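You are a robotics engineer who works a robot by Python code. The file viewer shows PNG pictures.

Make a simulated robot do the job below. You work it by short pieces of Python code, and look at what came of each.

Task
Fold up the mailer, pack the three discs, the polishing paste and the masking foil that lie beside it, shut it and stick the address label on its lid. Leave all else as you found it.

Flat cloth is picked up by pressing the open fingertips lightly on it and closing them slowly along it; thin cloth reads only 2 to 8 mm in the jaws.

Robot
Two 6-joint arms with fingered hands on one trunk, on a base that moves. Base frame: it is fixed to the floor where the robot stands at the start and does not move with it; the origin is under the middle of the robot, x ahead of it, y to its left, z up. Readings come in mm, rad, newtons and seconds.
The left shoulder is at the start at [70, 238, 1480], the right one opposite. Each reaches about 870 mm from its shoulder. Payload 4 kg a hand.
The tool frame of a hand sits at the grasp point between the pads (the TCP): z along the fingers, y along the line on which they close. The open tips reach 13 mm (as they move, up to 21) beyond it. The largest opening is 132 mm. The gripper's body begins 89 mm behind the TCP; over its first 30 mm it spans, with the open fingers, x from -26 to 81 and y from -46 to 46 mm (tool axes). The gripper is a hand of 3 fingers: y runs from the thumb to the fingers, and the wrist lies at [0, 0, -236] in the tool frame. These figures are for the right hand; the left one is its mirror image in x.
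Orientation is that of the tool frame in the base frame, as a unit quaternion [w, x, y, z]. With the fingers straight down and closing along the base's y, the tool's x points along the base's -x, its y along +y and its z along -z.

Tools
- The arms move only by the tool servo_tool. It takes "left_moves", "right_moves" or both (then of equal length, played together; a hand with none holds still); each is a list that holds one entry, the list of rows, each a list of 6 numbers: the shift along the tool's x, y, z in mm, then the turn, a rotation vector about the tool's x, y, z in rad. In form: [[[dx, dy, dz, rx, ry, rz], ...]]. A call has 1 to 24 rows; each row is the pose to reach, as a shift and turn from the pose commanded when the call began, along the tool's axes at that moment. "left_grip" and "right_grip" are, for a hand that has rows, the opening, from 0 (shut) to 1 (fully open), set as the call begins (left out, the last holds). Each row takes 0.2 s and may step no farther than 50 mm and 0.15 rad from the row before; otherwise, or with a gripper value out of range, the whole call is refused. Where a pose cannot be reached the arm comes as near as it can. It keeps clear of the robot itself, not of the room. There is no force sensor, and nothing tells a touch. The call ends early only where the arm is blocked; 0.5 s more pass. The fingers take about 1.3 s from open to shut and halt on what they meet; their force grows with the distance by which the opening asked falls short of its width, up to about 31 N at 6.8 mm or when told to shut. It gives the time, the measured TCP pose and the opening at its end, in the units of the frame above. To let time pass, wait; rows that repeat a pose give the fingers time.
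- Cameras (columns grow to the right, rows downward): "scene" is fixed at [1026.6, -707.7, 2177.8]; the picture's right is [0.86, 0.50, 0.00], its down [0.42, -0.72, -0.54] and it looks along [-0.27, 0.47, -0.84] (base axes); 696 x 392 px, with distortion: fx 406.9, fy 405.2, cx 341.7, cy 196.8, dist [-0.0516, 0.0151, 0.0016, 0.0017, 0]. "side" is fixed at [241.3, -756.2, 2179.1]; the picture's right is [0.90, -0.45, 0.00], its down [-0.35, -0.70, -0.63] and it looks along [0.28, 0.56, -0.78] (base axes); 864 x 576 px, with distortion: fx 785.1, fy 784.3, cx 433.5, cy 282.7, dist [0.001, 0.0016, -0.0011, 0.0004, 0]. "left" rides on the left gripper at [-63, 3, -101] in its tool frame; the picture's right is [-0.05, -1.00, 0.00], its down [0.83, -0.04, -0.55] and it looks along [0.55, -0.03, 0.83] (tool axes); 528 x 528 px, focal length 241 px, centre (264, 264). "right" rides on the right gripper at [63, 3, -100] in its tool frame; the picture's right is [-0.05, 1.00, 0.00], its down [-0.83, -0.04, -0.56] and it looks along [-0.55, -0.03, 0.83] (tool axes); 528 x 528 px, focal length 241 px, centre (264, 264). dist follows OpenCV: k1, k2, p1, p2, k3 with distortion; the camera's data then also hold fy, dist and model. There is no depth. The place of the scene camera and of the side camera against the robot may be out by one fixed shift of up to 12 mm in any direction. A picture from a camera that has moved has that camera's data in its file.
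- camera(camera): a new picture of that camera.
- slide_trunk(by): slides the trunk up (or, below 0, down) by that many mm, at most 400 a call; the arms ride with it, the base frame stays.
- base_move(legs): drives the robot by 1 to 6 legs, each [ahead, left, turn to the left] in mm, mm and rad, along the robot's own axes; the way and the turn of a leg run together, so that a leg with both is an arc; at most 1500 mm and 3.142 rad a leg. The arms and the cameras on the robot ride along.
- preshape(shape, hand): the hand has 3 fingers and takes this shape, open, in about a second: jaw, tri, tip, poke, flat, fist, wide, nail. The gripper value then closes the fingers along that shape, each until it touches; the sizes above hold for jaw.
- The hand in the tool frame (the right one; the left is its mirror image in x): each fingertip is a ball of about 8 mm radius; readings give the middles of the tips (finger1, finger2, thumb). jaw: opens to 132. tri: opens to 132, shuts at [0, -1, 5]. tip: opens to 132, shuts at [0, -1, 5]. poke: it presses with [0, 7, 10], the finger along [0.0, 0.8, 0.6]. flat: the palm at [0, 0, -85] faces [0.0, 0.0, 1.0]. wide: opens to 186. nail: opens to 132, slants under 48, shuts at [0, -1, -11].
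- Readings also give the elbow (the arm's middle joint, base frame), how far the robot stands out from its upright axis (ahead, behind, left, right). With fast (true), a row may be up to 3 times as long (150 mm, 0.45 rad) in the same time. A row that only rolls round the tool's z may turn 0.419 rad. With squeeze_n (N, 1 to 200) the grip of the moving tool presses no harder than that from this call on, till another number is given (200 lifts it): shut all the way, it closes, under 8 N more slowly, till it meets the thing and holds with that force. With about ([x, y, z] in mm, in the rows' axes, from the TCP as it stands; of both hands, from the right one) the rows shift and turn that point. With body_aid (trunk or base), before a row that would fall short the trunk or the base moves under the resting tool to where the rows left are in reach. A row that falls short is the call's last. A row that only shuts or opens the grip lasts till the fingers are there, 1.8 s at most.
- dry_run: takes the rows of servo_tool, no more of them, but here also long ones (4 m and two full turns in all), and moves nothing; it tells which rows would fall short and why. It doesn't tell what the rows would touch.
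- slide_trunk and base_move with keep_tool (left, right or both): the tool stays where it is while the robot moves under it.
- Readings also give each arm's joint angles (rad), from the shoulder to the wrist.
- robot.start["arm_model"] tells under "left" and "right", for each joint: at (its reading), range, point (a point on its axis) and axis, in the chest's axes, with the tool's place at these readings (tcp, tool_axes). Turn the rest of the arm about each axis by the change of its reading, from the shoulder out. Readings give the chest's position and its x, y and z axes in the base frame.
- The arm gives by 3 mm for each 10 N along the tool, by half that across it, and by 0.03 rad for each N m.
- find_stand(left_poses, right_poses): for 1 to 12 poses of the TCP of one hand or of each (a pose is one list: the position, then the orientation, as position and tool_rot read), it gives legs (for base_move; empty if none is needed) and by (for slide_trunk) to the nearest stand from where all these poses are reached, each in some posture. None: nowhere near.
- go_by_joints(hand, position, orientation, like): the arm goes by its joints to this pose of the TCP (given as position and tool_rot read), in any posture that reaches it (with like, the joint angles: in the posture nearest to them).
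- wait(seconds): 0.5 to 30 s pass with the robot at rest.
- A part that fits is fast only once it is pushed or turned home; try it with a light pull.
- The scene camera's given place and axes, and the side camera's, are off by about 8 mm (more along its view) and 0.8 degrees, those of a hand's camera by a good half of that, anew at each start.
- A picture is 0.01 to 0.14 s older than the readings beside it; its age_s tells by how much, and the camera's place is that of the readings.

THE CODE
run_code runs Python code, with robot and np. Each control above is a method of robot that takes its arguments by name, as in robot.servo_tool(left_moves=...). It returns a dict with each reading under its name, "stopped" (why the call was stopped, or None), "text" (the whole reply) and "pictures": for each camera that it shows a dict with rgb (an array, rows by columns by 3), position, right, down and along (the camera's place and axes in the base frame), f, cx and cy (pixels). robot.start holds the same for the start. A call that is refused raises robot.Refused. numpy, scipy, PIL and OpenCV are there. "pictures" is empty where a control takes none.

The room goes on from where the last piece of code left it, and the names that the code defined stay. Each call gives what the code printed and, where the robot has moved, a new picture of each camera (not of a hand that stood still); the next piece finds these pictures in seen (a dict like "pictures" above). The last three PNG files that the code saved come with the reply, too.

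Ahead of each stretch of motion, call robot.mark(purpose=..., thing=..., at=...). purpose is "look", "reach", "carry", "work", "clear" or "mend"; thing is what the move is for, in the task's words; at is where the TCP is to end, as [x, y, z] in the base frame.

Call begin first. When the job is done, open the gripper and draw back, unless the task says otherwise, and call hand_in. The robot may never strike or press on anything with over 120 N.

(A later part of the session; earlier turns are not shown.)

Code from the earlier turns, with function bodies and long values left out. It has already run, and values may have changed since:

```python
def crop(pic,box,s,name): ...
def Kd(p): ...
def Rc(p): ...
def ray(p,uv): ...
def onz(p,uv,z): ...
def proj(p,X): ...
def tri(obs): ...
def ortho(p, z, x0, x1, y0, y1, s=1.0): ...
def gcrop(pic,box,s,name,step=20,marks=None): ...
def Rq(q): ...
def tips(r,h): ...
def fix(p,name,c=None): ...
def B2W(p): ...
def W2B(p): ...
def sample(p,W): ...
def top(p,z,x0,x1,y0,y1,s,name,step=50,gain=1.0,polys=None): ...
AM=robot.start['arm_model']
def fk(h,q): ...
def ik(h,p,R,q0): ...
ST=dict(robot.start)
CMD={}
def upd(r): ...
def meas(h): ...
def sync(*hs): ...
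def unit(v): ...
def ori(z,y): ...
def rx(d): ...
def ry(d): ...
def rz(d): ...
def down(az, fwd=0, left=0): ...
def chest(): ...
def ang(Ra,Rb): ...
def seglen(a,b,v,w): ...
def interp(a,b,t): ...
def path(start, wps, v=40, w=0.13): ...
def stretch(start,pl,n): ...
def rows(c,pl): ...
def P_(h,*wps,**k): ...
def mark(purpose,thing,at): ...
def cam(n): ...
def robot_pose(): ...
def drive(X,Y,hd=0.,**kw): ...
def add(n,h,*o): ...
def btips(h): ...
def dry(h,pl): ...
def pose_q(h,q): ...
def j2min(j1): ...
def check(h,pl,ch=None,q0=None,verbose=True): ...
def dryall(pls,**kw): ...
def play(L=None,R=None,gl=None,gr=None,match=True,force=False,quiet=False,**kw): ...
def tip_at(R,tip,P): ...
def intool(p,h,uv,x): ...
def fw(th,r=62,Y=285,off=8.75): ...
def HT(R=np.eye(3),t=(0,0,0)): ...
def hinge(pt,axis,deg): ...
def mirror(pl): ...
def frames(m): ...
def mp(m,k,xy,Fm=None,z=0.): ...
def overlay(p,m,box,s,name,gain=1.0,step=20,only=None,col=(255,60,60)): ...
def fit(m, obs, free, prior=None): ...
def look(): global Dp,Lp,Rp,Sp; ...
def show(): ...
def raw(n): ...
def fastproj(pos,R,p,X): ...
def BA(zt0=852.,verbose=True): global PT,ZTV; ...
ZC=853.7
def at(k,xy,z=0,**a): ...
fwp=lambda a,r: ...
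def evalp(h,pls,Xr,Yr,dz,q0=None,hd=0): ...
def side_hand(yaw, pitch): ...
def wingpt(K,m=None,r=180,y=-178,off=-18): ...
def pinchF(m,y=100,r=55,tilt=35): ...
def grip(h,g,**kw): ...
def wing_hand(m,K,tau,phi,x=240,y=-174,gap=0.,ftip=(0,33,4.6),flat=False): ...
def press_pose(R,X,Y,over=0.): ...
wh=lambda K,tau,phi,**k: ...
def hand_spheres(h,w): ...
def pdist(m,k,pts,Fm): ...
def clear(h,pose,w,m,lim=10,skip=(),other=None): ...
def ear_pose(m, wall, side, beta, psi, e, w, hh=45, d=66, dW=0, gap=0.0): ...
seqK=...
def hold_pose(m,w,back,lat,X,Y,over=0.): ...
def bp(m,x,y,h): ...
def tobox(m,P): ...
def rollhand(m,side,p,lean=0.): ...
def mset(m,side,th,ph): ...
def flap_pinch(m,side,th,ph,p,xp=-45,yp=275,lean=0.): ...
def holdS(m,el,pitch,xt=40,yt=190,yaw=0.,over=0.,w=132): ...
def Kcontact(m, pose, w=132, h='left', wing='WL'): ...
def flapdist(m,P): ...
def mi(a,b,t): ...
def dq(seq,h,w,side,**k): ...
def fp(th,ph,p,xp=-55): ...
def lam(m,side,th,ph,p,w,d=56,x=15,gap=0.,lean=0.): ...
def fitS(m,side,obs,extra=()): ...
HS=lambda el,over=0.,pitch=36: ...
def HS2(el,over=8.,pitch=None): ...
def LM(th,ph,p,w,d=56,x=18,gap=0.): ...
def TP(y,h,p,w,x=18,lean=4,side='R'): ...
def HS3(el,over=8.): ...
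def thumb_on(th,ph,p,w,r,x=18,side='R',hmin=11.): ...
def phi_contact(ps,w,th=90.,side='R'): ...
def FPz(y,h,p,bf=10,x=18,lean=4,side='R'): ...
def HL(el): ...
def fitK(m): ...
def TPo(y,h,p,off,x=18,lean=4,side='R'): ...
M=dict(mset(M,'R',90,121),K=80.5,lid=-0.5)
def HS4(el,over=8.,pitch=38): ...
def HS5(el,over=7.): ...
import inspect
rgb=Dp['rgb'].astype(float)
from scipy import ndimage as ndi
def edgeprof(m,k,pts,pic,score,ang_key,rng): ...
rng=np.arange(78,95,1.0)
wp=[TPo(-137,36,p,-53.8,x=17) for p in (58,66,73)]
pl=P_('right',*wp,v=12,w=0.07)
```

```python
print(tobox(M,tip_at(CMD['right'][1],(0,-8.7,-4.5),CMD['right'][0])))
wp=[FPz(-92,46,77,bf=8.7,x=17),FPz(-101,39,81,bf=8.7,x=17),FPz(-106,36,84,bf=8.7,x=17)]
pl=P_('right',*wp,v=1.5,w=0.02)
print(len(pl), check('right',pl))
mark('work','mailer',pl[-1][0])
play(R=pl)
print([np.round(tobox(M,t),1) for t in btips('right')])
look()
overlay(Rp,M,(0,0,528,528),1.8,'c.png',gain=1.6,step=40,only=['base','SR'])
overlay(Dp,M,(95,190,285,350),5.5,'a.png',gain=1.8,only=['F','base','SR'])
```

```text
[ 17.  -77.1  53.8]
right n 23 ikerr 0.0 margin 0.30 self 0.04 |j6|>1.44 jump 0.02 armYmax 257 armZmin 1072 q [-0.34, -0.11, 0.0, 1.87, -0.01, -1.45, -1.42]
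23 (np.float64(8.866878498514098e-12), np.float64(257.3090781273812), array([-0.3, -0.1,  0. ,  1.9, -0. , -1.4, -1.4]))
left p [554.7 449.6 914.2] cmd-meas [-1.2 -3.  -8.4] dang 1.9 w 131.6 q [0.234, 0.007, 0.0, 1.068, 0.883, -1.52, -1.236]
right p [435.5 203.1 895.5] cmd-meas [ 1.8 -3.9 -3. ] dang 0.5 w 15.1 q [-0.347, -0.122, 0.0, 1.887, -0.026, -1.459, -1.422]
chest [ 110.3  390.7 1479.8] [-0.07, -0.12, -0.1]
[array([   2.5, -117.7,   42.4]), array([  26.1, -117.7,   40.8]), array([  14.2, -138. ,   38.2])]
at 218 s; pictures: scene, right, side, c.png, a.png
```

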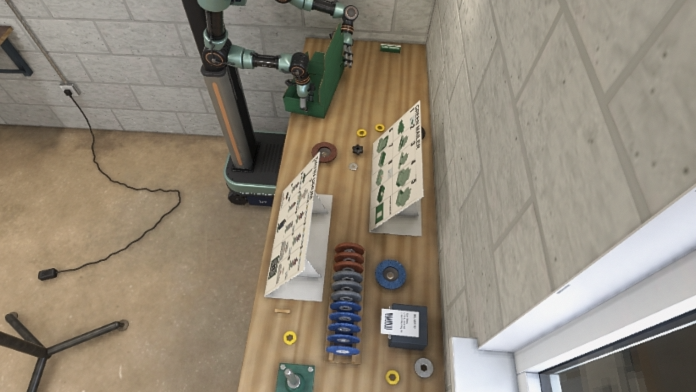

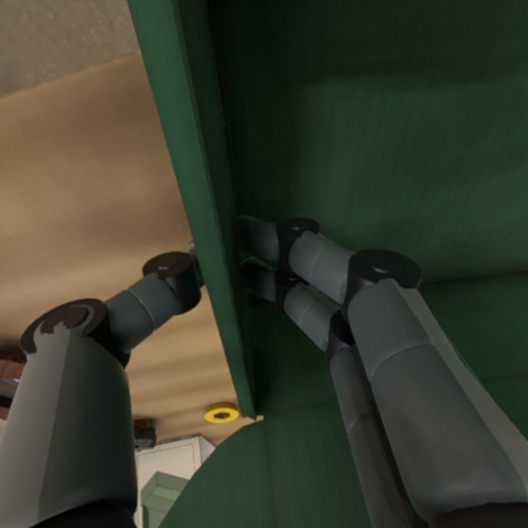

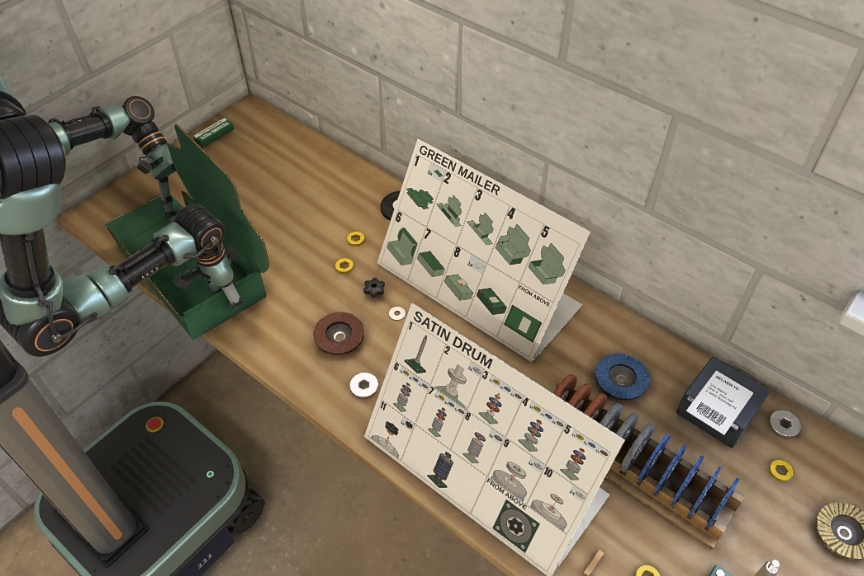

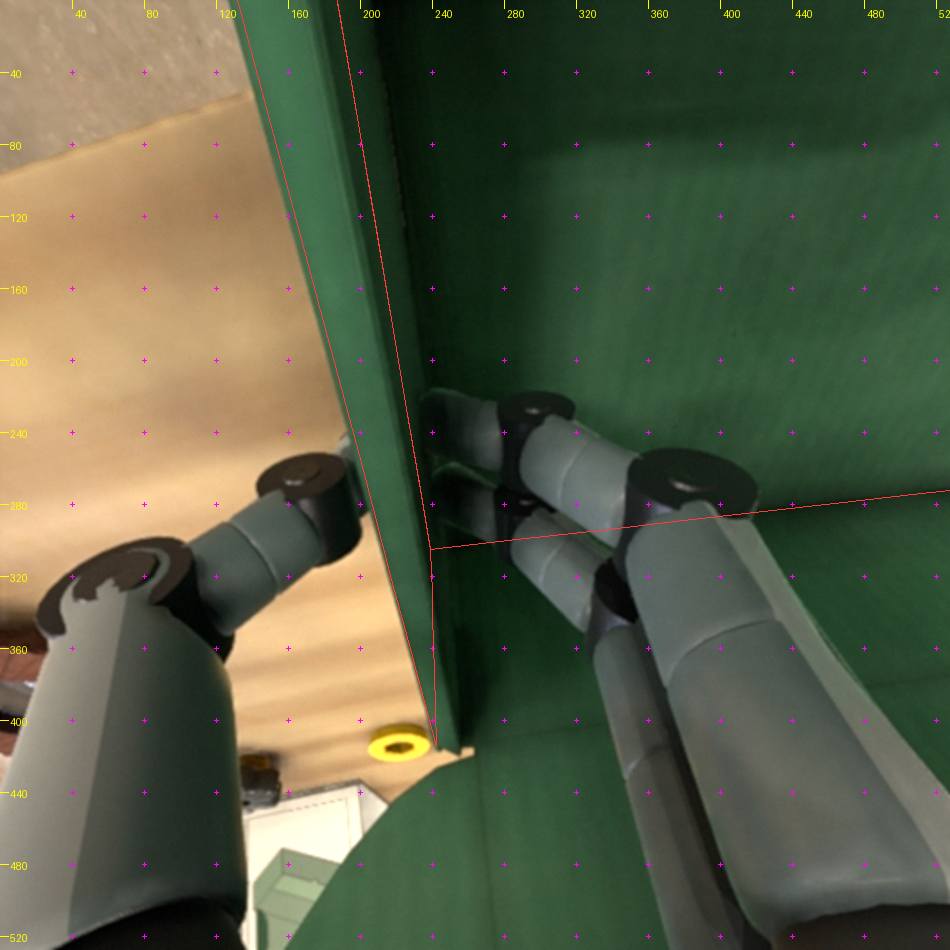

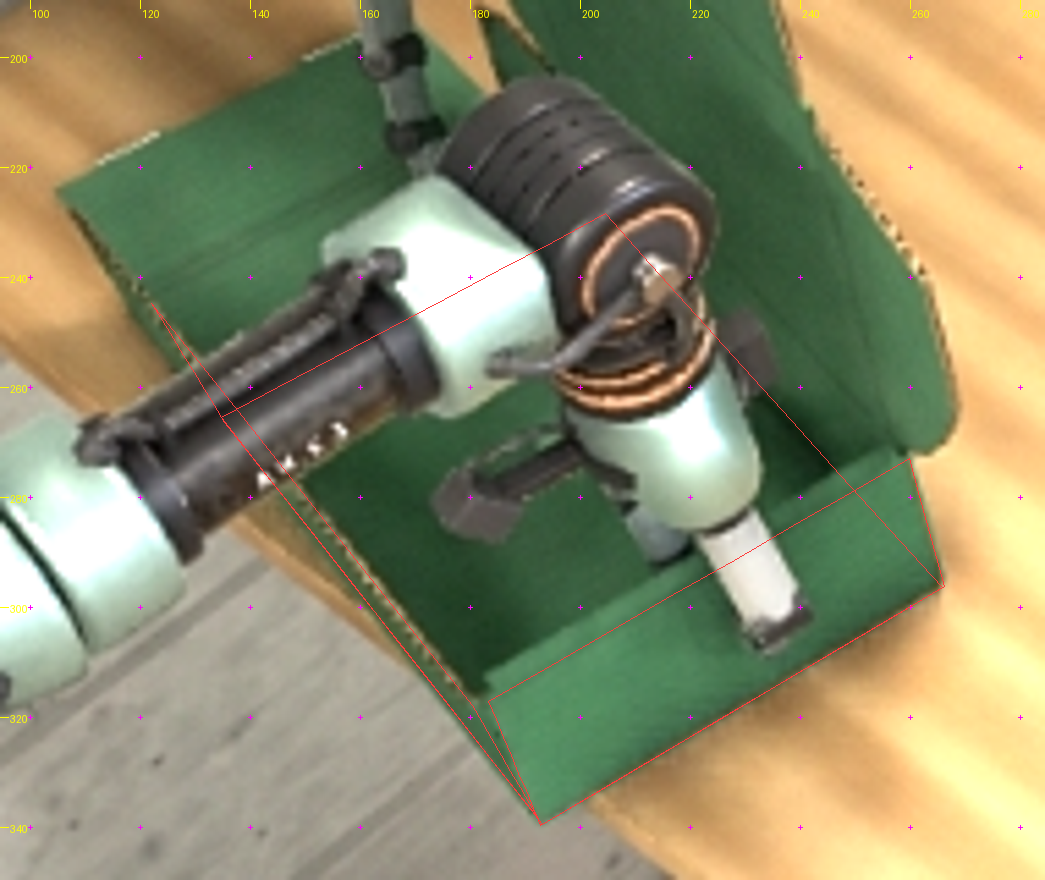

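```python
print(ST['right_fingertips'], ST['right_width'])
p,R=meas('right'); print([np.round(R.T@(t-p),1) for t in btips('right')])
M.update(mset(M,'R',90,178)); M.update(spR=90,IR=88)
def bright(p,g=0.55): return (255*np.clip(p['rgb']/255.*2.2,0,1)**g).astype(np.uint8)
gcrop(bright(Rp),(120,0,320,230),4.5,'a.png',step=20)
overlay(Rp,M,(120,0,320,230),4.5,'b.png',gain=3,step=20,only=['base','IR','spR'])
gcrop(bright(Lp),(60,0,260,140),5,'c.png',step=20)
```

```text
[[11.7, -6.1, -1.2], [-11.8, -6.1, 2.0], [0.0, -26.7, 1.8]] 15.1
[array([11.7, -6.1, -1.2]), array([-11.8,  -6.1,   2. ]), array([ -0. , -26.7,   1.8])]
at 218 s; pictures: a.png, b.png, c.png
```

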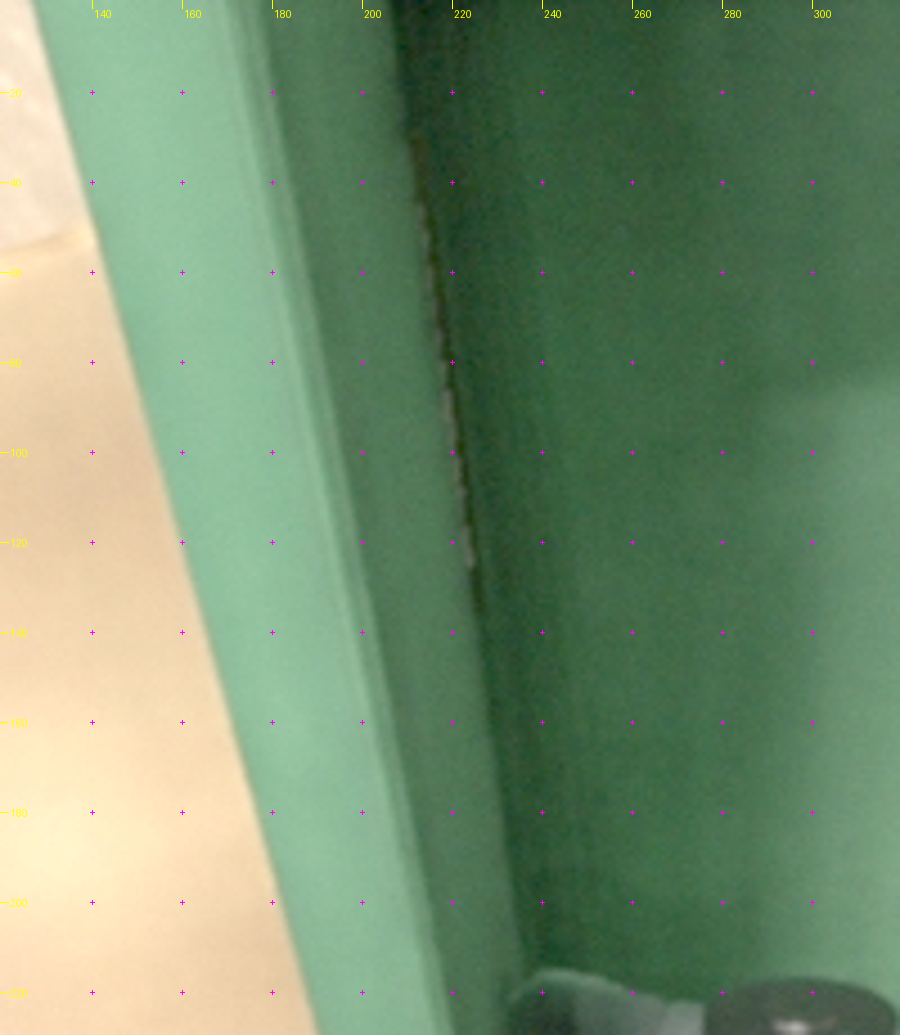

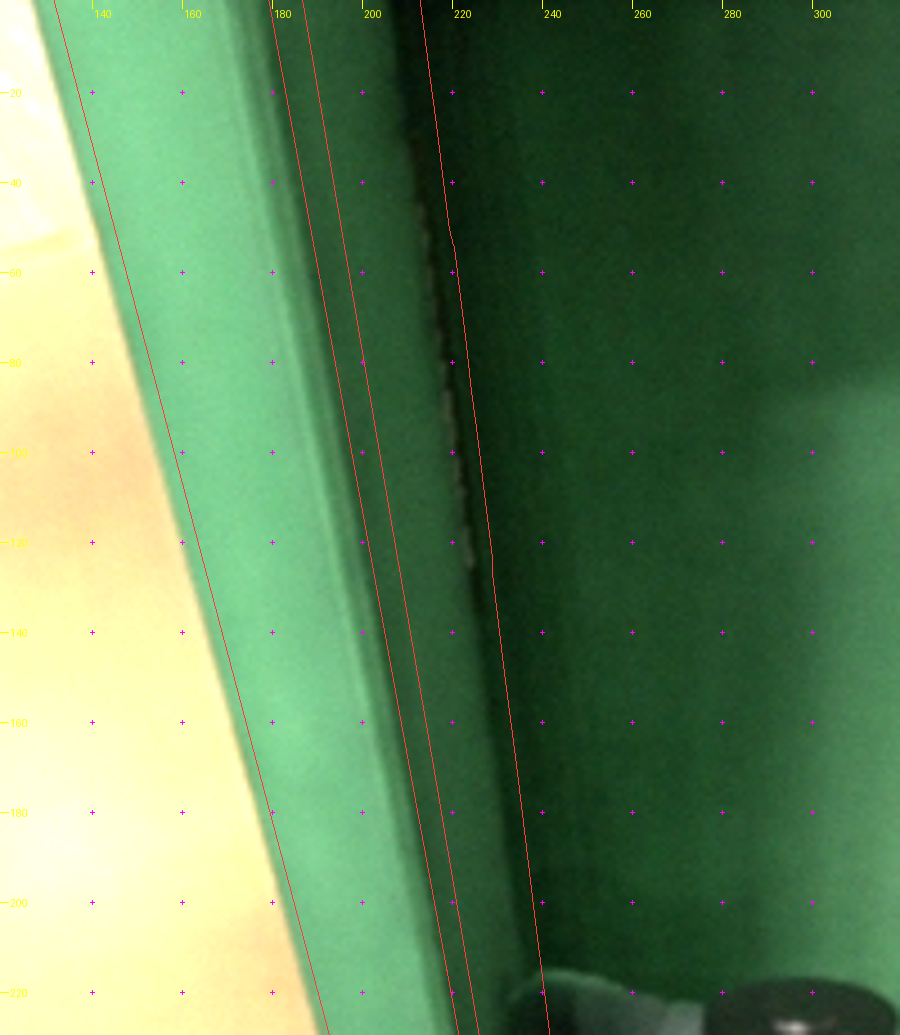

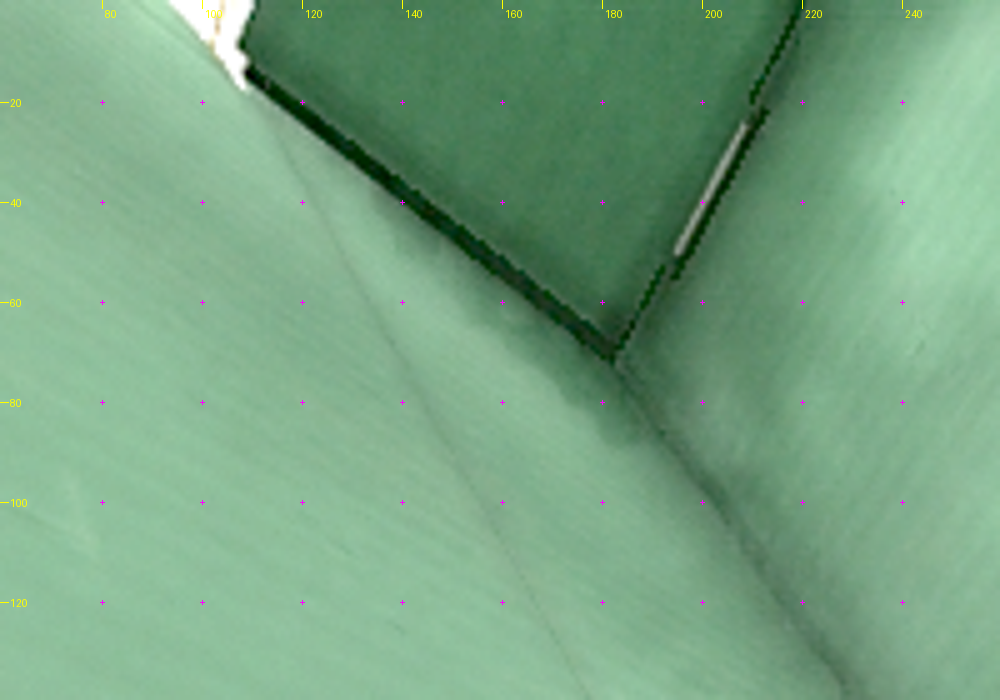

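```python
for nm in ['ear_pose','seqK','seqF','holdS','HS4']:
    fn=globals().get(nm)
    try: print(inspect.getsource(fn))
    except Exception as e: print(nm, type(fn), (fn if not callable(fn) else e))
print(robot_pose(), ST['stands out'])
import glob,os
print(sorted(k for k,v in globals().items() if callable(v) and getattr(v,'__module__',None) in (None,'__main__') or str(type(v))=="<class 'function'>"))
```

```text
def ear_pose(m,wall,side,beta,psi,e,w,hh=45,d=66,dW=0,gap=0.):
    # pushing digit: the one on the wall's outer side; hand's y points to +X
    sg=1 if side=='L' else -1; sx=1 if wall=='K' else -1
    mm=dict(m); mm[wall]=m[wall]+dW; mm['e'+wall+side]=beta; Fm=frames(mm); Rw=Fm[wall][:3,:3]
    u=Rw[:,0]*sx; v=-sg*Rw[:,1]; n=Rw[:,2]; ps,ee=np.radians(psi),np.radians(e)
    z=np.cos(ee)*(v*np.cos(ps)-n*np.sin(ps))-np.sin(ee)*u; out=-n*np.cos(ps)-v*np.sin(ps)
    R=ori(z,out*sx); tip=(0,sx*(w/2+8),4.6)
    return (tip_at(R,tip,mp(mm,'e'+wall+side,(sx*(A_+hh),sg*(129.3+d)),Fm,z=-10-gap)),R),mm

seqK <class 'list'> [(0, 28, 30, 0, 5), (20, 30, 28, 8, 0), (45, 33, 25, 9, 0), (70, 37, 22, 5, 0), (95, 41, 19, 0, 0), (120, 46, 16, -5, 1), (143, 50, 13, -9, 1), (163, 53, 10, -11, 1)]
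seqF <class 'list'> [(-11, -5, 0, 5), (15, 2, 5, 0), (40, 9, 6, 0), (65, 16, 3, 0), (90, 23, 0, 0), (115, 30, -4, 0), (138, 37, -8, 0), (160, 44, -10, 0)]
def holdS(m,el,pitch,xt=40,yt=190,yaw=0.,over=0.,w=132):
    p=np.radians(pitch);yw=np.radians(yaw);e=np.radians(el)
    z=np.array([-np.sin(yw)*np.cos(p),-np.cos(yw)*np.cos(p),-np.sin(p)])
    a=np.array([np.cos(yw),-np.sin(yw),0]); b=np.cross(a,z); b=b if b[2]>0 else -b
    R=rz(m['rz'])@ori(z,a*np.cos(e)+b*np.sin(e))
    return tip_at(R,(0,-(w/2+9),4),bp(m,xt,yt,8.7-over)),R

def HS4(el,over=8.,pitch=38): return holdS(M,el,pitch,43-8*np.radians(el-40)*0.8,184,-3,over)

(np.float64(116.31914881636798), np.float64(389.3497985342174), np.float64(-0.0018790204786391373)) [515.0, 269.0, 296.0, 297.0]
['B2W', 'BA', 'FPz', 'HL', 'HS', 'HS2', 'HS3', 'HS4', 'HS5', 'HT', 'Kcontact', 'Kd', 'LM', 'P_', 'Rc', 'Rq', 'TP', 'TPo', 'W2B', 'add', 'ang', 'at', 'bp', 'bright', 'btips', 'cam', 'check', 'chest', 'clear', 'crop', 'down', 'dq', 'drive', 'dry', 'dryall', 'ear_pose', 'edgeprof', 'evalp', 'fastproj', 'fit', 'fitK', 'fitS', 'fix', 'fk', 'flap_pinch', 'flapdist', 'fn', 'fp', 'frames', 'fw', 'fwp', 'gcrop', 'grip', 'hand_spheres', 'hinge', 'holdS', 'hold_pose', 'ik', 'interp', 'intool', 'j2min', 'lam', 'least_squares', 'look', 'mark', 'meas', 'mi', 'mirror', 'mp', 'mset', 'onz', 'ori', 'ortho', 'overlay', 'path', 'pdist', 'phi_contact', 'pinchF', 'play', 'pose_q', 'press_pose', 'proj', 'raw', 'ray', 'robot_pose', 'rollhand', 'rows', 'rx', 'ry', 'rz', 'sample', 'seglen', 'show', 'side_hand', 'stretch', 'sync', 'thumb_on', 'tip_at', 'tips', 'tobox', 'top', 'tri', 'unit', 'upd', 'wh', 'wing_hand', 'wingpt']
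at 218 s; pictures: none, as the robot has not moved
```

```python
M.update(F=86,K=88,spR=90,IR=90)
M1=dict(M,x=405,y=180,rz=3.,K=86,F=86)
Xr,Yr=116,205
def pressR(m,x,y,p,over=0.,w=0,lean=0.):
    R=rollhand(m,'R',p,lean)
    if w==0:
        T_=np.array([[12,-1,3.],[-12,-1,3.],[0,0,1.5]])
    else: T_=np.array([[0,-(w/2+8.6),4.]])
    T_=T_@R.T; k=np.argmin(T_[:,2]); P=bp(m,x,y,0); P[2]=ZC+7.7-over
    return P-T_[k],R
for (y,p,w) in [(0,50,0),(-5,52,0),(10,48,0),(-10,45,40),(-20,42,56),(-30,42,56),(-30,35,100)]:
    ps=pressR(M1,5,y,p,0,w); print(y,p,w,clear('right',ps,w,M1,20,skip=('base',)),evalp('right',[ps],Xr,Yr,0))
for w in (30,50,70):
    print('w',w)
    for (b,psi,e,dW,gap) in seqK:
        ps,mm=ear_pose(M1,'K','L',b,psi,e,w,dW=0,gap=gap); print(' K',b,clear('left',ps,w,mm,6,other=('right',pressR(M1,5,0,50),0)),evalp('left',[ps],Xr,Yr,0))
```

```text
0 50 0 ['eKR:palm 10', 'SR:palm 9', 'spR:palm 4', 'IR:palm 4', 'bench:ttip 1'] ['e0 s-0.01 q[-0.25, -0.16, 1.52, 0.55, -1.37, -1.8] elb[137, 21, 1166]']
-5 52 0 ['eKR:palm 12', 'SR:palm 10', 'spR:palm 5', 'IR:palm 5', 'bench:ttip 1'] ['e0 s-0.02 q[-0.26, -0.17, 1.54, 0.5, -1.38, -1.78] elb[135, 23, 1167]']
10 48 0 ['eKR:palm 13', 'SR:palm 12', 'spR:palm 6', 'IR:palm 6', 'bench:ttip 1'] ['e0 s-0.02 q[-0.24, -0.17, 1.5, 0.58, -1.36, -1.81] elb[139, 23, 1166]']
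-10 45 40 ['SR:palm 17', 'spR:palm 13', 'IR:palm 13', 'bench:ttip 1'] ['e0 s-0.00 q[-0.29, -0.15, 1.58, 0.65, -1.41, -1.81] elb[124, 17, 1168]']
-20 42 56 ['eFR:palm 20', 'eKR:palm 17', 'SR:palm 12', 'spR:palm 8', 'IR:palm 8', 'bench:ttip 2'] ['e0 s0.04 q[-0.29, -0.11, 1.58, 0.74, -1.42, -1.82] elb[124, 3, 1166]']
-30 42 56 ['eFR:palm 13', 'eKR:palm 10', 'SR:palm 5', 'spR:palm -0', 'IR:palm -0', 'bench:ttip 2'] ['e0 s0.07 q[-0.29, -0.08, 1.58, 0.77, -1.42, -1.81] elb[125, -6, 1165]']
-30 35 100 ['eKR:palm 17', 'SR:palm 12', 'spR:palm 7', 'IR:palm 7', 'bench:ttip 2'] ['e0 s0.10 q[-0.28, -0.05, 1.57, 0.91, -1.45, -1.83] elb[126, -14, 1164]']
w 30
 K 0 ['eKL:fdist 3'] ['e0 s0.43 q[-0.36, 0.28, 1.5, 1.46, -0.96, -0.08] elb[107, 534, 1180]']
 K 20 ['eKL:ftip -0'] ['e0 s0.44 q[-0.45, 0.29, 1.55, 1.55, -0.9, -0.15] elb[79, 535, 1190]']
 K 45 ['eKL:ftip -0'] ['e0 s0.40 q[-0.54, 0.25, 1.58, 1.63, -0.84, -0.25] elb[51, 522, 1198]']
 K 70 ['eKL:ftip -2'] ['e0 s0.31 q[-0.61, 0.16, 1.59, 1.7, -0.79, -0.36] elb[29, 496, 1203]']
 K 95 ['eFL:clip -2', 'eKL:ftip -2'] ['e0 s0.21 q[-0.64, 0.06, 1.57, 1.75, -0.76, -0.49] elb[19, 461, 1205]']
 K 120 ['F:palm 1', 'eFL:clip -17', 'eKL:ftip -1'] ['e0 s0.09 q[-0.64, -0.06, 1.52, 1.82, -0.72, -0.63] elb[19, 425, 1205]']
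 K 143 ['F:palm -12', 'eFL:wr -16', 'eKL:ftip -1'] ['e0 s0.01 q[-0.6, -0.14, 1.44, 1.91, -0.7, -0.77] elb[31, 399, 1201]']
 K 163 ['F:wr -13', 'eFL:wr -23', 'eKL:ftip -0', 'other:ttip-fmid 14'] ['e0 s-0.04 q[-0.54, -0.19, 1.35, 2.03, -0.71, -0.91] elb[49, 385, 1194]']
w 50
 K 0 ['eKL:fmid 0'] ['e0 s0.43 q[-0.38, 0.28, 1.53, 1.45, -0.95, -0.08] elb[99, 531, 1182]']
 K 20 ['eKL:ftip -0'] ['e0 s0.43 q[-0.48, 0.28, 1.57, 1.54, -0.89, -0.15] elb[71, 531, 1192]']
 K 45 ['eKL:ftip -0'] ['e0 s0.38 q[-0.57, 0.23, 1.59, 1.63, -0.84, -0.26] elb[44, 518, 1200]']
 K 70 ['eKL:ftip -2'] ['e0 s0.30 q[-0.63, 0.15, 1.6, 1.69, -0.79, -0.37] elb[23, 490, 1205]']
 K 95 ['eFL:clip -7', 'eKL:ftip -2'] ['e0 s0.19 q[-0.66, 0.04, 1.58, 1.74, -0.76, -0.5] elb[14, 455, 1207]']
 K 120 ['F:palm -7', 'eFL:palm -11', 'eKL:ftip -1'] ['e0 s0.07 q[-0.66, -0.08, 1.53, 1.81, -0.72, -0.64] elb[15, 418, 1208]']
 K 143 ['F:palm -15', 'eFL:clip -15', 'eKL:ftip -1', 'other:ttip-fmid 14'] ['e0 s-0.01 q[-0.62, -0.16, 1.44, 1.9, -0.71, -0.79] elb[28, 392, 1204]']
 K 163 ['F:wr -21', 'eFL:wr -26', 'eKL:ftip -0', 'other:ttip-fmid 1'] ['e0 s-0.06 q[-0.56, -0.21, 1.35, 2.02, -0.71, -0.93] elb[46, 378, 1197]']
w 70
 K 0 ['eKL:fmid -3'] ['e0 s0.42 q[-0.41, 0.27, 1.55, 1.44, -0.94, -0.08] elb[91, 528, 1184]']
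 K 20 ['eKL:fdist -0'] ['e0 s0.42 q[-0.5, 0.27, 1.59, 1.53, -0.89, -0.15] elb[63, 528, 1194]']
 K 45 ['eKL:ftip -0'] ['e0 s0.37 q[-0.59, 0.22, 1.61, 1.62, -0.83, -0.26] elb[38, 514, 1202]']
 K 70 ['eKL:ftip -2'] ['e0 s0.28 q[-0.65, 0.13, 1.61, 1.68, -0.79, -0.39] elb[18, 485, 1208]']
 K 95 ['F:tprox -2', 'eFL:clip -4', 'eKL:ftip -2'] ['e0 s0.17 q[-0.68, 0.02, 1.59, 1.73, -0.76, -0.51] elb[9, 449, 1210]']
 K 120 ['F:palm -12', 'eFL:palm -12', 'eKL:ftip -1'] ['e0 s0.05 q[-0.67, -0.1, 1.53, 1.8, -0.73, -0.66] elb[11, 411, 1211]']
 K 143 ['F:palm -15', 'eFL:clip -13', 'eKL:ftip -1', 'other:ttip-fmid 7'] ['e0 s-0.03 q[-0.63, -0.18, 1.44, 1.9, -0.71, -0.81] elb[25, 385, 1207]']
 K 163 ['F:wr -27', 'eFL:wr -27', 'eKL:ftip -0', 'other:ttip-fmid -12'] ['e0 s-0.07 q[-0.57, -0.22, 1.35, 2.02, -0.71, -0.95] elb[44, 372, 1200]']
at 218 s; pictures: none, as the robot has not moved
```

```python
def Lori(m,psi,p,rho=0.):
    ps,pp,r=np.radians([psi,p,rho]); z=np.array([np.sin(ps)*np.cos(pp),-np.cos(ps)*np.cos(pp),-np.sin(pp)])
    a=np.array([np.cos(ps),np.sin(ps),0]); b=np.cross(z,a); b=b if b[2]>0 else -b
    return rz(m['rz'])@ori(z,a*np.cos(r)+b*np.sin(r))
def touch(h,mm,keys,R,w,tip,P0,n,digits='ft',gap=0.,far=60):
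    # slide the hand in along -n until it touches the panels
    Sx,N=hand_spheres(h,w); idx=[i for i,q in enumerate(N) if q[0] in digits and q not in ('palm',)]; Fm=frames(mm)
    for off in np.arange(far,-5,-0.5):
        p=tip_at(R,tip,P0+n*off); pts=Sx[idx,:3]@R.T+p
        d=np.array([pdist(mm,k,pts,Fm)-Sx[idx,3] for k in keys])
        if d.min()<gap+0.25: 
            i=np.unravel_index(d.argmin(),d.shape); return (p,R),N[idx[i[1]]],off
    return (p,R),None,off
def earL(m,wall,beta,psi,p,hh=50,d=62,gap=0.):
    k='e'+wall+'L'; mm=dict(m); mm[k]=beta; Fm=frames(mm); sx=1 if wall=='K' else -1
    R=Lori(m,psi*sx,p); ps,who,off=touch('left',mm,[k],R,0,(0,0,4.5),mp(mm,k,(sx*(88.5+hh),129.3+d),Fm),-Fm[k][:3,2],gap=gap,far=40)
    return ps,mm,who,off
Yr=212; HP=pressR(M1,5,-8,46,0,30)
print(clear('right',HP,30,M1,20,skip=('base',)),evalp('right',[HP],Xr,Yr,0))
sK=[(0,-22,40,68,4),(25,-12,42,66,0),(55,-2,44,64,0),(85,8,45,62,0),(115,18,45,62,0),(143,27,45,62,0),(167,34,45,62,0)]
for b,psi,p,d,gap in sK:
    ps,mm,who,off=earL(M1,'K',b,psi,p,48,d,gap); print('K',b,who,off,np.round(tobox(M1,ps[0])),clear('left',ps,0,mm,12,skip=('eKL',),other=('right',HP,30)),evalp('left',[ps],Xr,Yr,0))
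sF=[(0,-18,40,68,4),(25,-10,42,66,0),(55,-3,44,64,0),(85,4,45,62,0),(115,11,45,62,0),(143,18,45,62,0),(167,24,45,62,0)]
for b,psi,p,d,gap in sF:
    ps,mm,who,off=earL(dict(M1,eKL=82),'F',b,psi,p,48,d,gap); print('F',b,who,off,np.round(tobox(M1,ps[0])),clear('left',ps,0,mm,12,skip=('eFL',),other=('right',HP,30)),evalp('left',[ps],Xr,Yr,0))
def sweep(m,th,psi,p,rho,x,r,w=50,gap=0.):
    mm=mset(m,'L',th,0); Fm=frames(mm); R=Lori(m,psi,p,rho)
    ps,who,off=touch('left',mm,['SL','spL','IL'],R,w,(0,w/2+8.3,4.5),mp(mm,'SL',(x,132.5+r),Fm),-Fm['SL'][:3,2],digits='f',gap=gap)
    return ps,mm,who,off
m2=dict(M1,eKL=90,eFL=90)
for a in [(0,40,15,0,-68,108),(20,35,13,5,-66,108),(40,25,10,25,-55,108),(60,12,6,55,-35,110),(80,4,3,85,-10,112),(90,0,2,90,0,112)]:
    ps,mm,who,off=sweep(m2,*a); print('S',a[0],who,off,np.round(tobox(M1,ps[0])),clear('left',ps,50,mm,12),evalp('left',[ps],Xr,Yr,0),'Ymax %.0f'%check('left',[ps],ch=(np.array([Xr,Yr,1479.]),np.eye(3)),verbose=False)[1])
print(AM['left']['range'])
```

```text
['SR:palm 16', 'spR:palm 11', 'IR:palm 11', 'bench:ttip 1'] ['e0 s0.01 q[-0.29, -0.14, 1.58, 0.64, -1.41, -1.81] elb[123, 19, 1167]']
K 0 tmid 28.0 [121. 200.  49.] [] ['e0 s0.36 q[0.23, 0.21, 1.0, 0.98, -1.68, -0.54] elb[287, 517, 1181]']
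K 25 tmid 17.0 [ 80. 200.  52.] [] ['e0 s0.41 q[-0.04, 0.26, 1.35, 1.08, -1.56, -0.33] elb[204, 532, 1168]']
K 55 ftip 16.5 [ 49. 183.  54.] [] ['e0 s0.40 q[-0.24, 0.25, 1.59, 1.06, -1.4, -0.15] elb[141, 529, 1170]']
K 85 ftip 17.5 [ 31. 155.  55.] [] ['e0 s0.32 q[-0.39, 0.17, 1.73, 0.97, -1.26, -0.01] elb[95, 504, 1175]']
K 115 ftip 17.5 [ 27. 122.  56.] [] ['e0 s0.18 q[-0.47, 0.03, 1.8, 0.84, -1.14, 0.09] elb[67, 461, 1180]']
K 143 ftip 16.5 [40. 93. 55.] [] ['e0 s0.04 q[-0.5, -0.11, 1.81, 0.7, -1.04, 0.16] elb[60, 414, 1185]']
K 167 fmid 19.0 [58. 76. 53.] ['K:fmid 10', 'lid:fprox 8', 'WL:fprox 9'] ['e0 s-0.06 q[-0.5, -0.21, 1.79, 0.61, -0.95, 0.23] elb[63, 384, 1189]']
F 0 fmid 31.5 [-124.  201.   49.] [] ['e0 s0.50 q[-0.89, 0.35, 1.83, 1.42, -0.84, -0.31] elb[-29, 560, 1266]']
F 25 fmid 21.0 [-84. 201.  52.] [] ['e0 s0.52 q[-0.74, 0.37, 1.82, 1.28, -1.01, -0.19] elb[8, 566, 1237]']
F 55 ftip 17.0 [-49. 183.  54.] [] ['e0 s0.44 q[-0.58, 0.29, 1.81, 1.12, -1.21, -0.14] elb[42, 543, 1206]']
F 85 ftip 17.5 [-32. 155.  55.] [] ['e0 s0.33 q[-0.47, 0.18, 1.78, 0.97, -1.38, -0.17] elb[71, 507, 1184]']
F 115 ftip 17.0 [-28. 122.  55.] ['eKL:fmid -2'] ['e0 s0.20 q[-0.39, 0.05, 1.75, 0.83, -1.51, -0.24] elb[92, 467, 1172]']
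F 143 ftip 15.5 [-41.  92.  55.] ['eKL:fprox 9'] ['e0 s0.09 q[-0.37, -0.06, 1.72, 0.69, -1.61, -0.34] elb[100, 430, 1170]']
F 167 tmid 17.5 [-60.  76.  53.] ['F:tprox 4'] ['e0 s0.01 q[-0.37, -0.14, 1.71, 0.59, -1.67, -0.43] elb[100, 407, 1172]']
S 0 fprox 38.5 [-96. 222. -37.] ['IL:fprox -0'] ['e0 s0.35 q[-0.45, 0.2, 0.74, 2.33, -1.23, -1.23] elb[77, 514, 1183]'] Ymax 626
S 20 fmid 22.5 [-96. 227.  14.] ['IL:fmid 0'] ['e0 s0.42 q[-0.61, 0.27, 1.09, 2.29, -1.18, -1.15] elb[34, 537, 1209]'] Ymax 645
S 40 ftip 20.0 [-85. 222.  41.] ['IL:ftip 0'] ['e0 s0.48 q[-0.58, 0.33, 1.16, 2.17, -1.28, -1.39] elb[46, 553, 1208]'] Ymax 664
S 60 ftip 15.0 [-55. 204.  61.] ['IL:ftip 0'] ['e0 s0.48 q[-0.41, 0.33, 1.12, 1.99, -1.46, -1.78] elb[92, 555, 1189]'] Ymax 670
S 80 ftip 10.0 [-13. 168.  76.] ['IL:ftip -0'] ['e0 s0.41 q[-0.24, 0.26, 1.06, 1.84, -1.57, -2.21] elb[142, 534, 1172]'] Ymax 643
S 90 ftip 9.0 [ -0. 147.  79.] ['eFL:ttip 7', 'eKL:ttip 7', 'SL:ttip 2', 'IL:ftip -0'] ['e0 s0.37 q[-0.16, 0.22, 1.01, 1.77, -1.62, -2.28] elb[167, 521, 1166]'] Ymax 625
[[-1.15192, 2.96706], [-0.40143, 2.56563], [0.0, 0.0], [0.03491, 2.51327], [-2.86234, 2.86234], [-2.00713, 2.00713], [-3.00197, 3.00197]]
at 218 s; pictures: none, as the robot has not moved
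```

```python
def earL(m,wall,beta,psi,p,rho,hh=50,d=62,gap=0.):
    k='e'+wall+'L'; mm=dict(m); mm[k]=beta; Fm=frames(mm); sx=1 if wall=='K' else -1
    R=Lori(m,psi,p,rho); ps,who,off=touch('left',mm,[k],R,0,(0,0,4.5),mp(mm,k,(sx*(88.5+hh),129.3+d),Fm),-Fm[k][:3,2],gap=gap,far=40)
    return ps,mm,who,off
for rho in (0,55,90):
  for psi,p in ((22,35),(28,35),(28,42),(34,30)):
    ps,mm,who,off=earL(M1,'K',166,psi,p,rho,50,62); print('K',rho,psi,p,who,off,np.round(tobox(M1,ps[0])),clear('left',ps,0,mm,14,skip=('eKL',),other=('right',HP,30)),evalp('left',[ps],Xr,Yr,0)[0][:9])
for rho in (0,55,90):
  for b,psi,p in ((100,5,42),(120,-5,42),(166,-15,42),(166,-22,42)):
    ps,mm,who,off=earL(dict(M1,eKL=82),'F',b,psi,p,rho,50,62); print('F',b,rho,psi,p,who,off,np.round(tobox(M1,ps[0])),clear('left',ps,0,mm,14,skip=('eFL',),other=('right',HP,30)),evalp('left',[ps],Xr,Yr,0)[0][:9])
for rho in (0,55,90):
  for psi in (-10,-25):
    ps,mm,who,off=earL(M1,'K',0,psi,38,rho,45,70); print('K0',rho,psi,who,off,np.round(tobox(M1,ps[0])),clear('left',ps,0,mm,14,skip=('eKL',)),evalp('left',[ps],Xr,Yr,0)[0][:9])
```

```text
K 0 22 35 fmid 20.0 [56. 77. 55.] ['K:fprox 7', 'lid:fprox 4', 'WL:fprox 4'] e0 s0.10 
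K 0 28 35 fmid 18.0 [58. 77. 55.] ['K:fmid 10', 'lid:fprox 7', 'WL:fprox 7'] e0 s0.07 
K 0 28 42 fmid 19.5 [57. 77. 55.] ['K:fmid 10', 'lid:fprox 6', 'WL:fprox 7'] e0 s0.01 
K 0 34 30 fmid 14.0 [61. 76. 54.] ['K:fmid 9', 'lid:fprox 10', 'WL:fprox 10'] e0 s0.07 
K 55 22 35 fmid 20.5 [56. 78. 55.] ['K:fmid 9', 'lid:fprox 7', 'WL:fprox 9'] e0 s0.10 
K 55 28 35 fmid 18.0 [58. 77. 55.] ['K:fmid 9', 'lid:fprox 9', 'WL:fprox 11'] e0 s0.07 
K 55 28 42 fmid 19.5 [57. 77. 55.] ['K:fmid 9', 'lid:fprox 8', 'WL:fprox 11'] e0 s0.01 
K 55 34 30 fmid 14.0 [61. 76. 54.] ['K:fmid 8', 'lid:fmid 10', 'WL:fprox 12'] e0 s0.07 
K 90 22 35 ftip 19.0 [57. 77. 55.] ['K:ftip 13'] e0 s0.10 
K 90 28 35 ftip 18.5 [57. 77. 55.] ['K:ftip 13'] e0 s0.07 
K 90 28 42 ftip 18.5 [58. 77. 55.] ['K:ftip 13', 'lid:fmid 14'] e0 s0.01 
K 90 34 30 ftip 17.5 [58. 77. 54.] ['K:ftip 13'] e0 s0.07 
F 100 0 5 42 ftip 16.5 [-29. 138.  57.] ['eKL:fmid 10'] e0 s0.29 
F 120 0 -5 42 ftip 16.0 [-30. 115.  57.] ['eKL:fmid 1'] e0 s0.21 
F 166 0 -15 42 tmid 20.5 [-56.  77.  55.] ['F:tprox 2'] e0 s0.07 
F 166 0 -22 42 tmid 17.5 [-59.  76.  55.] ['F:tprox 4'] e0 s0.05 
F 100 55 5 42 ftip 16.5 [-29. 138.  57.] ['eKL:fmid 8'] e0 s0.29 
F 120 55 -5 42 ftip 17.5 [-29. 117.  57.] [] e0 s0.22 
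F 166 55 -15 42 ftip 19.5 [-57.  77.  55.] [] e0 s0.07 
F 166 55 -22 42 ftip 19.5 [-57.  77.  55.] [] e0 s0.05 
F 100 90 5 42 ftip 12.5 [-29. 134.  57.] [] e0 s0.28 
F 120 90 -5 42 ftip 14.5 [-31. 114.  57.] [] e0 s0.21 
F 166 90 -15 42 ftip 20.0 [-57.  77.  55.] ['F:fmid 13'] e0 s0.07 
F 166 90 -22 42 ftip 19.0 [-57.  77.  55.] ['F:ftip 13'] e0 s0.05 
K0 0 -10 tmid 28.0 [120. 203.  46.] [] e0 s0.40 
K0 0 -25 tmid 19.5 [113. 203.  46.] [] e0 s0.36 
K0 55 -10 ftip 20.0 [112. 203.  46.] [] e0 s0.41 
K0 55 -25 ftip 20.0 [113. 203.  46.] [] e0 s0.36 
K0 90 -10 fmid 22.5 [115. 203.  46.] [] e0 s0.41 
K0 90 -25 fdist 20.5 [114. 203.  46.] [] e0 s0.36
at 218 s; pictures: none, as the robot has not moved
```

```python
def mlerp(a,b,t): return {k:a[k]+(b[k]-a[k])*t for k in a}
def carry(m0,m1,pose):
    T=frames(m1)['base']@np.linalg.inv(frames(m0)['base']); return T[:3,:3]@pose[0]+T[:3,3],T[:3,:3]@pose[1]
pL,RL=meas('left'); xb=rz(M['rz'])@np.array([1.,0,0])
Lup=(pL+np.array([0,0,16.])+xb*10,CMD['left'][1])
pR,RR=meas('right'); G=(pR+np.array([0,0,1.0]),RR)
for t in np.linspace(0,1,6):
    mm=mlerp(dict(M,K=85),M1,t); print(round(t,1),clear('left',Lup,132,mm,12),evalp('right',[carry(M,mm,G)],116,389,0))
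```

```text
0.0 ['WL:fprox -6'] ['e0 s0.02 q[-0.36, -0.13, 1.9, -0.03, -1.46, -1.42] elb[102, 192, 1172]']
0.2 ['WL:fprox 11'] ['e0 s0.14 q[-0.36, -0.01, 1.91, 0.08, -1.47, -1.43] elb[100, 156, 1169]']
0.4 [] ['e0 s0.25 q[-0.37, 0.1, 1.91, 0.19, -1.46, -1.44] elb[99, 119, 1171]']
0.6 [] ['e0 s0.36 q[-0.38, 0.21, 1.9, 0.29, -1.44, -1.46] elb[100, 84, 1177]']
0.8 [] ['e0 s0.47 q[-0.38, 0.32, 1.88, 0.39, -1.41, -1.48] elb[100, 51, 1186]']
1.0 [] ['e0 s0.57 q[-0.39, 0.42, 1.86, 0.49, -1.37, -1.51] elb[102, 20, 1198]']
at 218 s; pictures: none, as the robot has not moved
```

```python
Lup=(pL+np.array([0,0,15.])+xb*14,CMD['left'][1])
for t in np.linspace(0,0.4,5):
    mm=mlerp(dict(M,K=86),M1,t); print(round(t,1),clear('left',Lup,132,mm,12))
plL=P_('left',Lup,v=10)
plR=P_('right',G)*len(plL)+path(G,[carry(M,mlerp(M,M1,t),G) for t in (0.08,0.25,0.5,0.75,0.92,1.0)],v=20)
mark('carry','mailer',plR[-1][0])
play(L=plL,R=plR,match=False)
print([np.round(tobox(M1,t),1) for t in btips('right')])
look()
overlay(Dp,M1,(120,200,330,390),5,'a.png',gain=1.6)
overlay(Lp,M1,(0,0,528,528),1.8,'b.png',gain=1.5,step=40)
```

```text
0.0 ['WL:fprox -1']
0.1 ['WL:fprox 8']
0.2 ['eKL:tmid 11']
0.3 ['eKL:ttip 7']
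0.4 ['eKL:ttip 11']
left p [566.6 447.9 928.5] cmd-meas [ 2.  -0.8  0.7] dang 0.3 w 131.7 q [0.237, 0.016, 0.0, 1.107, 0.915, -1.534, -1.239]
right p [425.4  69.3 896.7] cmd-meas [-0.3 -0.  -0.2] dang 0.5 w 15.3 q [-0.384, 0.415, 0.0, 1.862, 0.476, -1.391, -1.51]
chest [ 116.2  388.4 1479.5] [0.03, 0.09, -0.1]
[array([   2.2, -118.8,   44.6]), array([  26.4, -117.7,   41.9]), array([  14.7, -139.1,   38.6])]
at 222 s; pictures: scene, right, left, side, a.png, b.png
```

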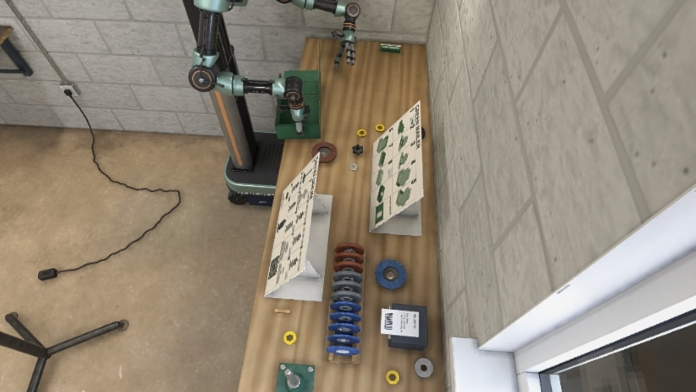

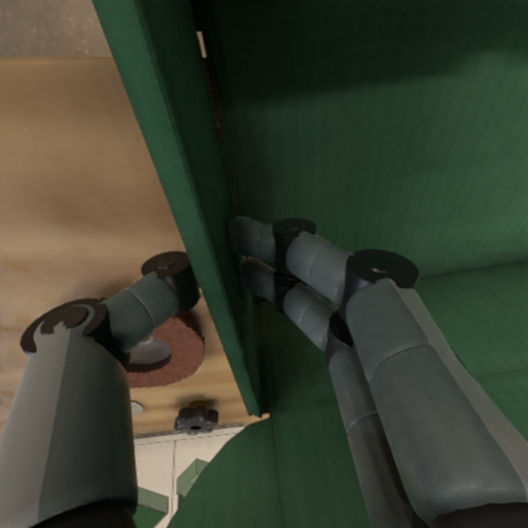

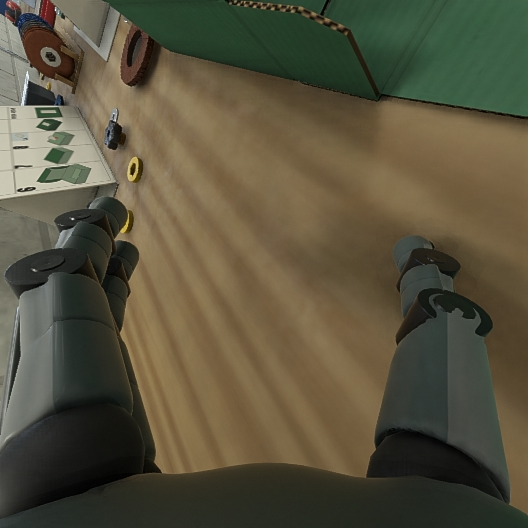

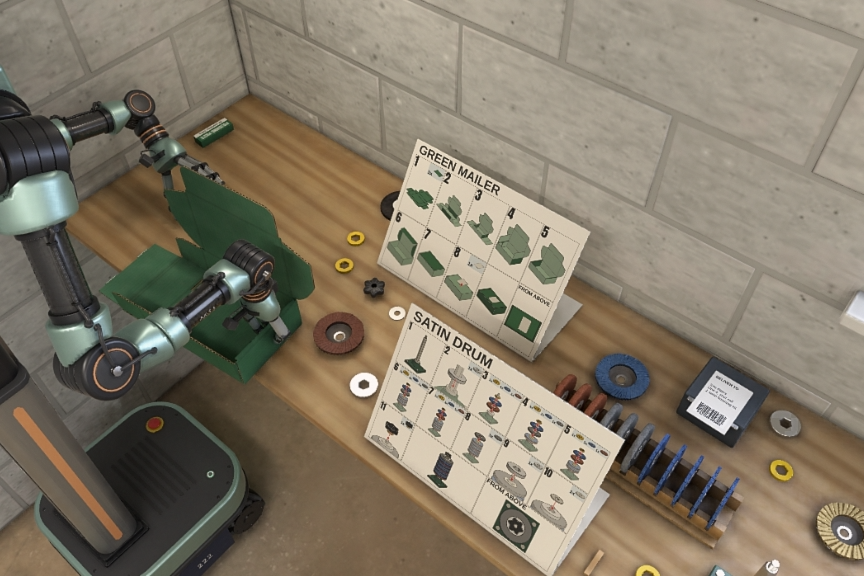

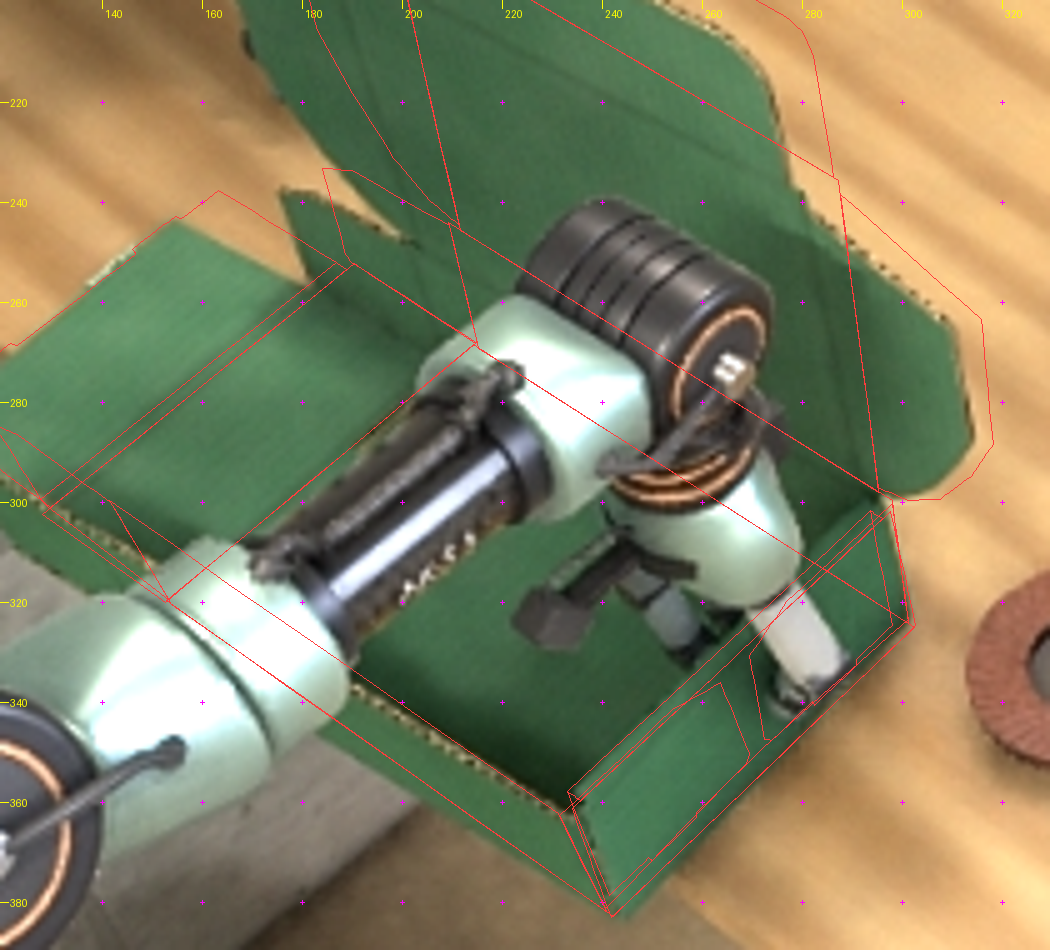

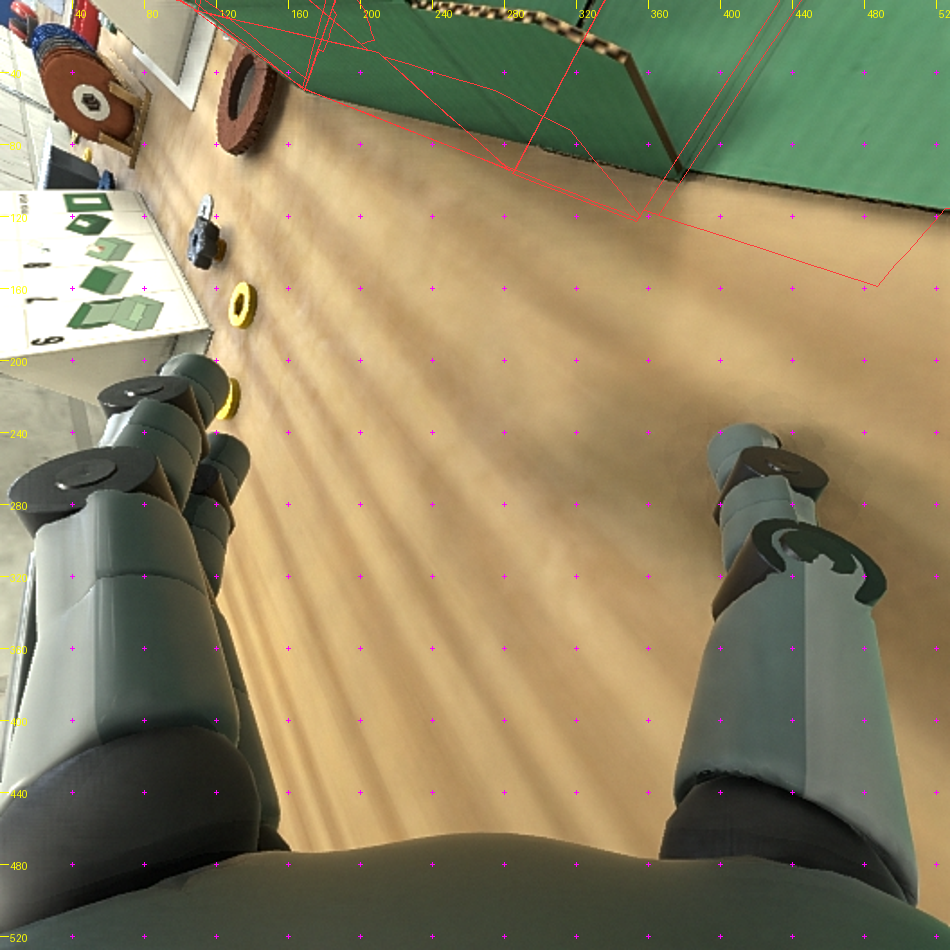

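```python
obs=[(Dp,'IL',(83,293.5),(154.5,243.6)),(Dp,'base',(-89.5,-133.5),(243.6,383.6)),(Dp,'base',(89.5,-133.5),(301.8,324)),(Lp,'base',(88.5,-132.5),(170,49)),(Lp,'eKL',(91.5,213),(378,100)),(Lp,'eKL',(149,214),(347,31)),(Dp,'eKL',(149,214),(175.5,237.5))]
M=fit(dict(M1),obs,['x','y','rz','K'])
overlay(Dp,M,(90,150,330,390),4.2,'a.png',gain=1.6)
rgb=Dp['rgb'].astype(float); rng=np.arange(78,95,1.0)
for ys in [(-120,-40),(140,190)]:
    pts=[(-165.5 if ys[0]<0 else -162,y) for y in np.linspace(*ys,40)]
    print(ys,np.round(edgeprof(M,'F',pts,Dp,rgb[...,0],'F',rng)))
overlay(Rp,M,(0,0,528,528),1.8,'b.png',gain=1.8,step=40)
```

```text
{'x': 398.9, 'y': 180.6, 'rz': 5.7, 'K': 88.9} res [ 0.7 -1.7 -0.2  0.4 -0.6 -0.3  0.2  0.6 -0.3 -0.6  0.2  0.   0.3 -0.2]
(-120, -40) [44. 44. 44. 44. 46. 50. 56. 63. 69. 57. 33. 20. 17. 17. 17. 18. 19.]
(140, 190) [44. 45. 46. 50. 56. 64. 69. 69. 62. 55. 52. 50. 50. 50. 50. 50. 50.]
at 222 s; pictures: a.png, b.png
```

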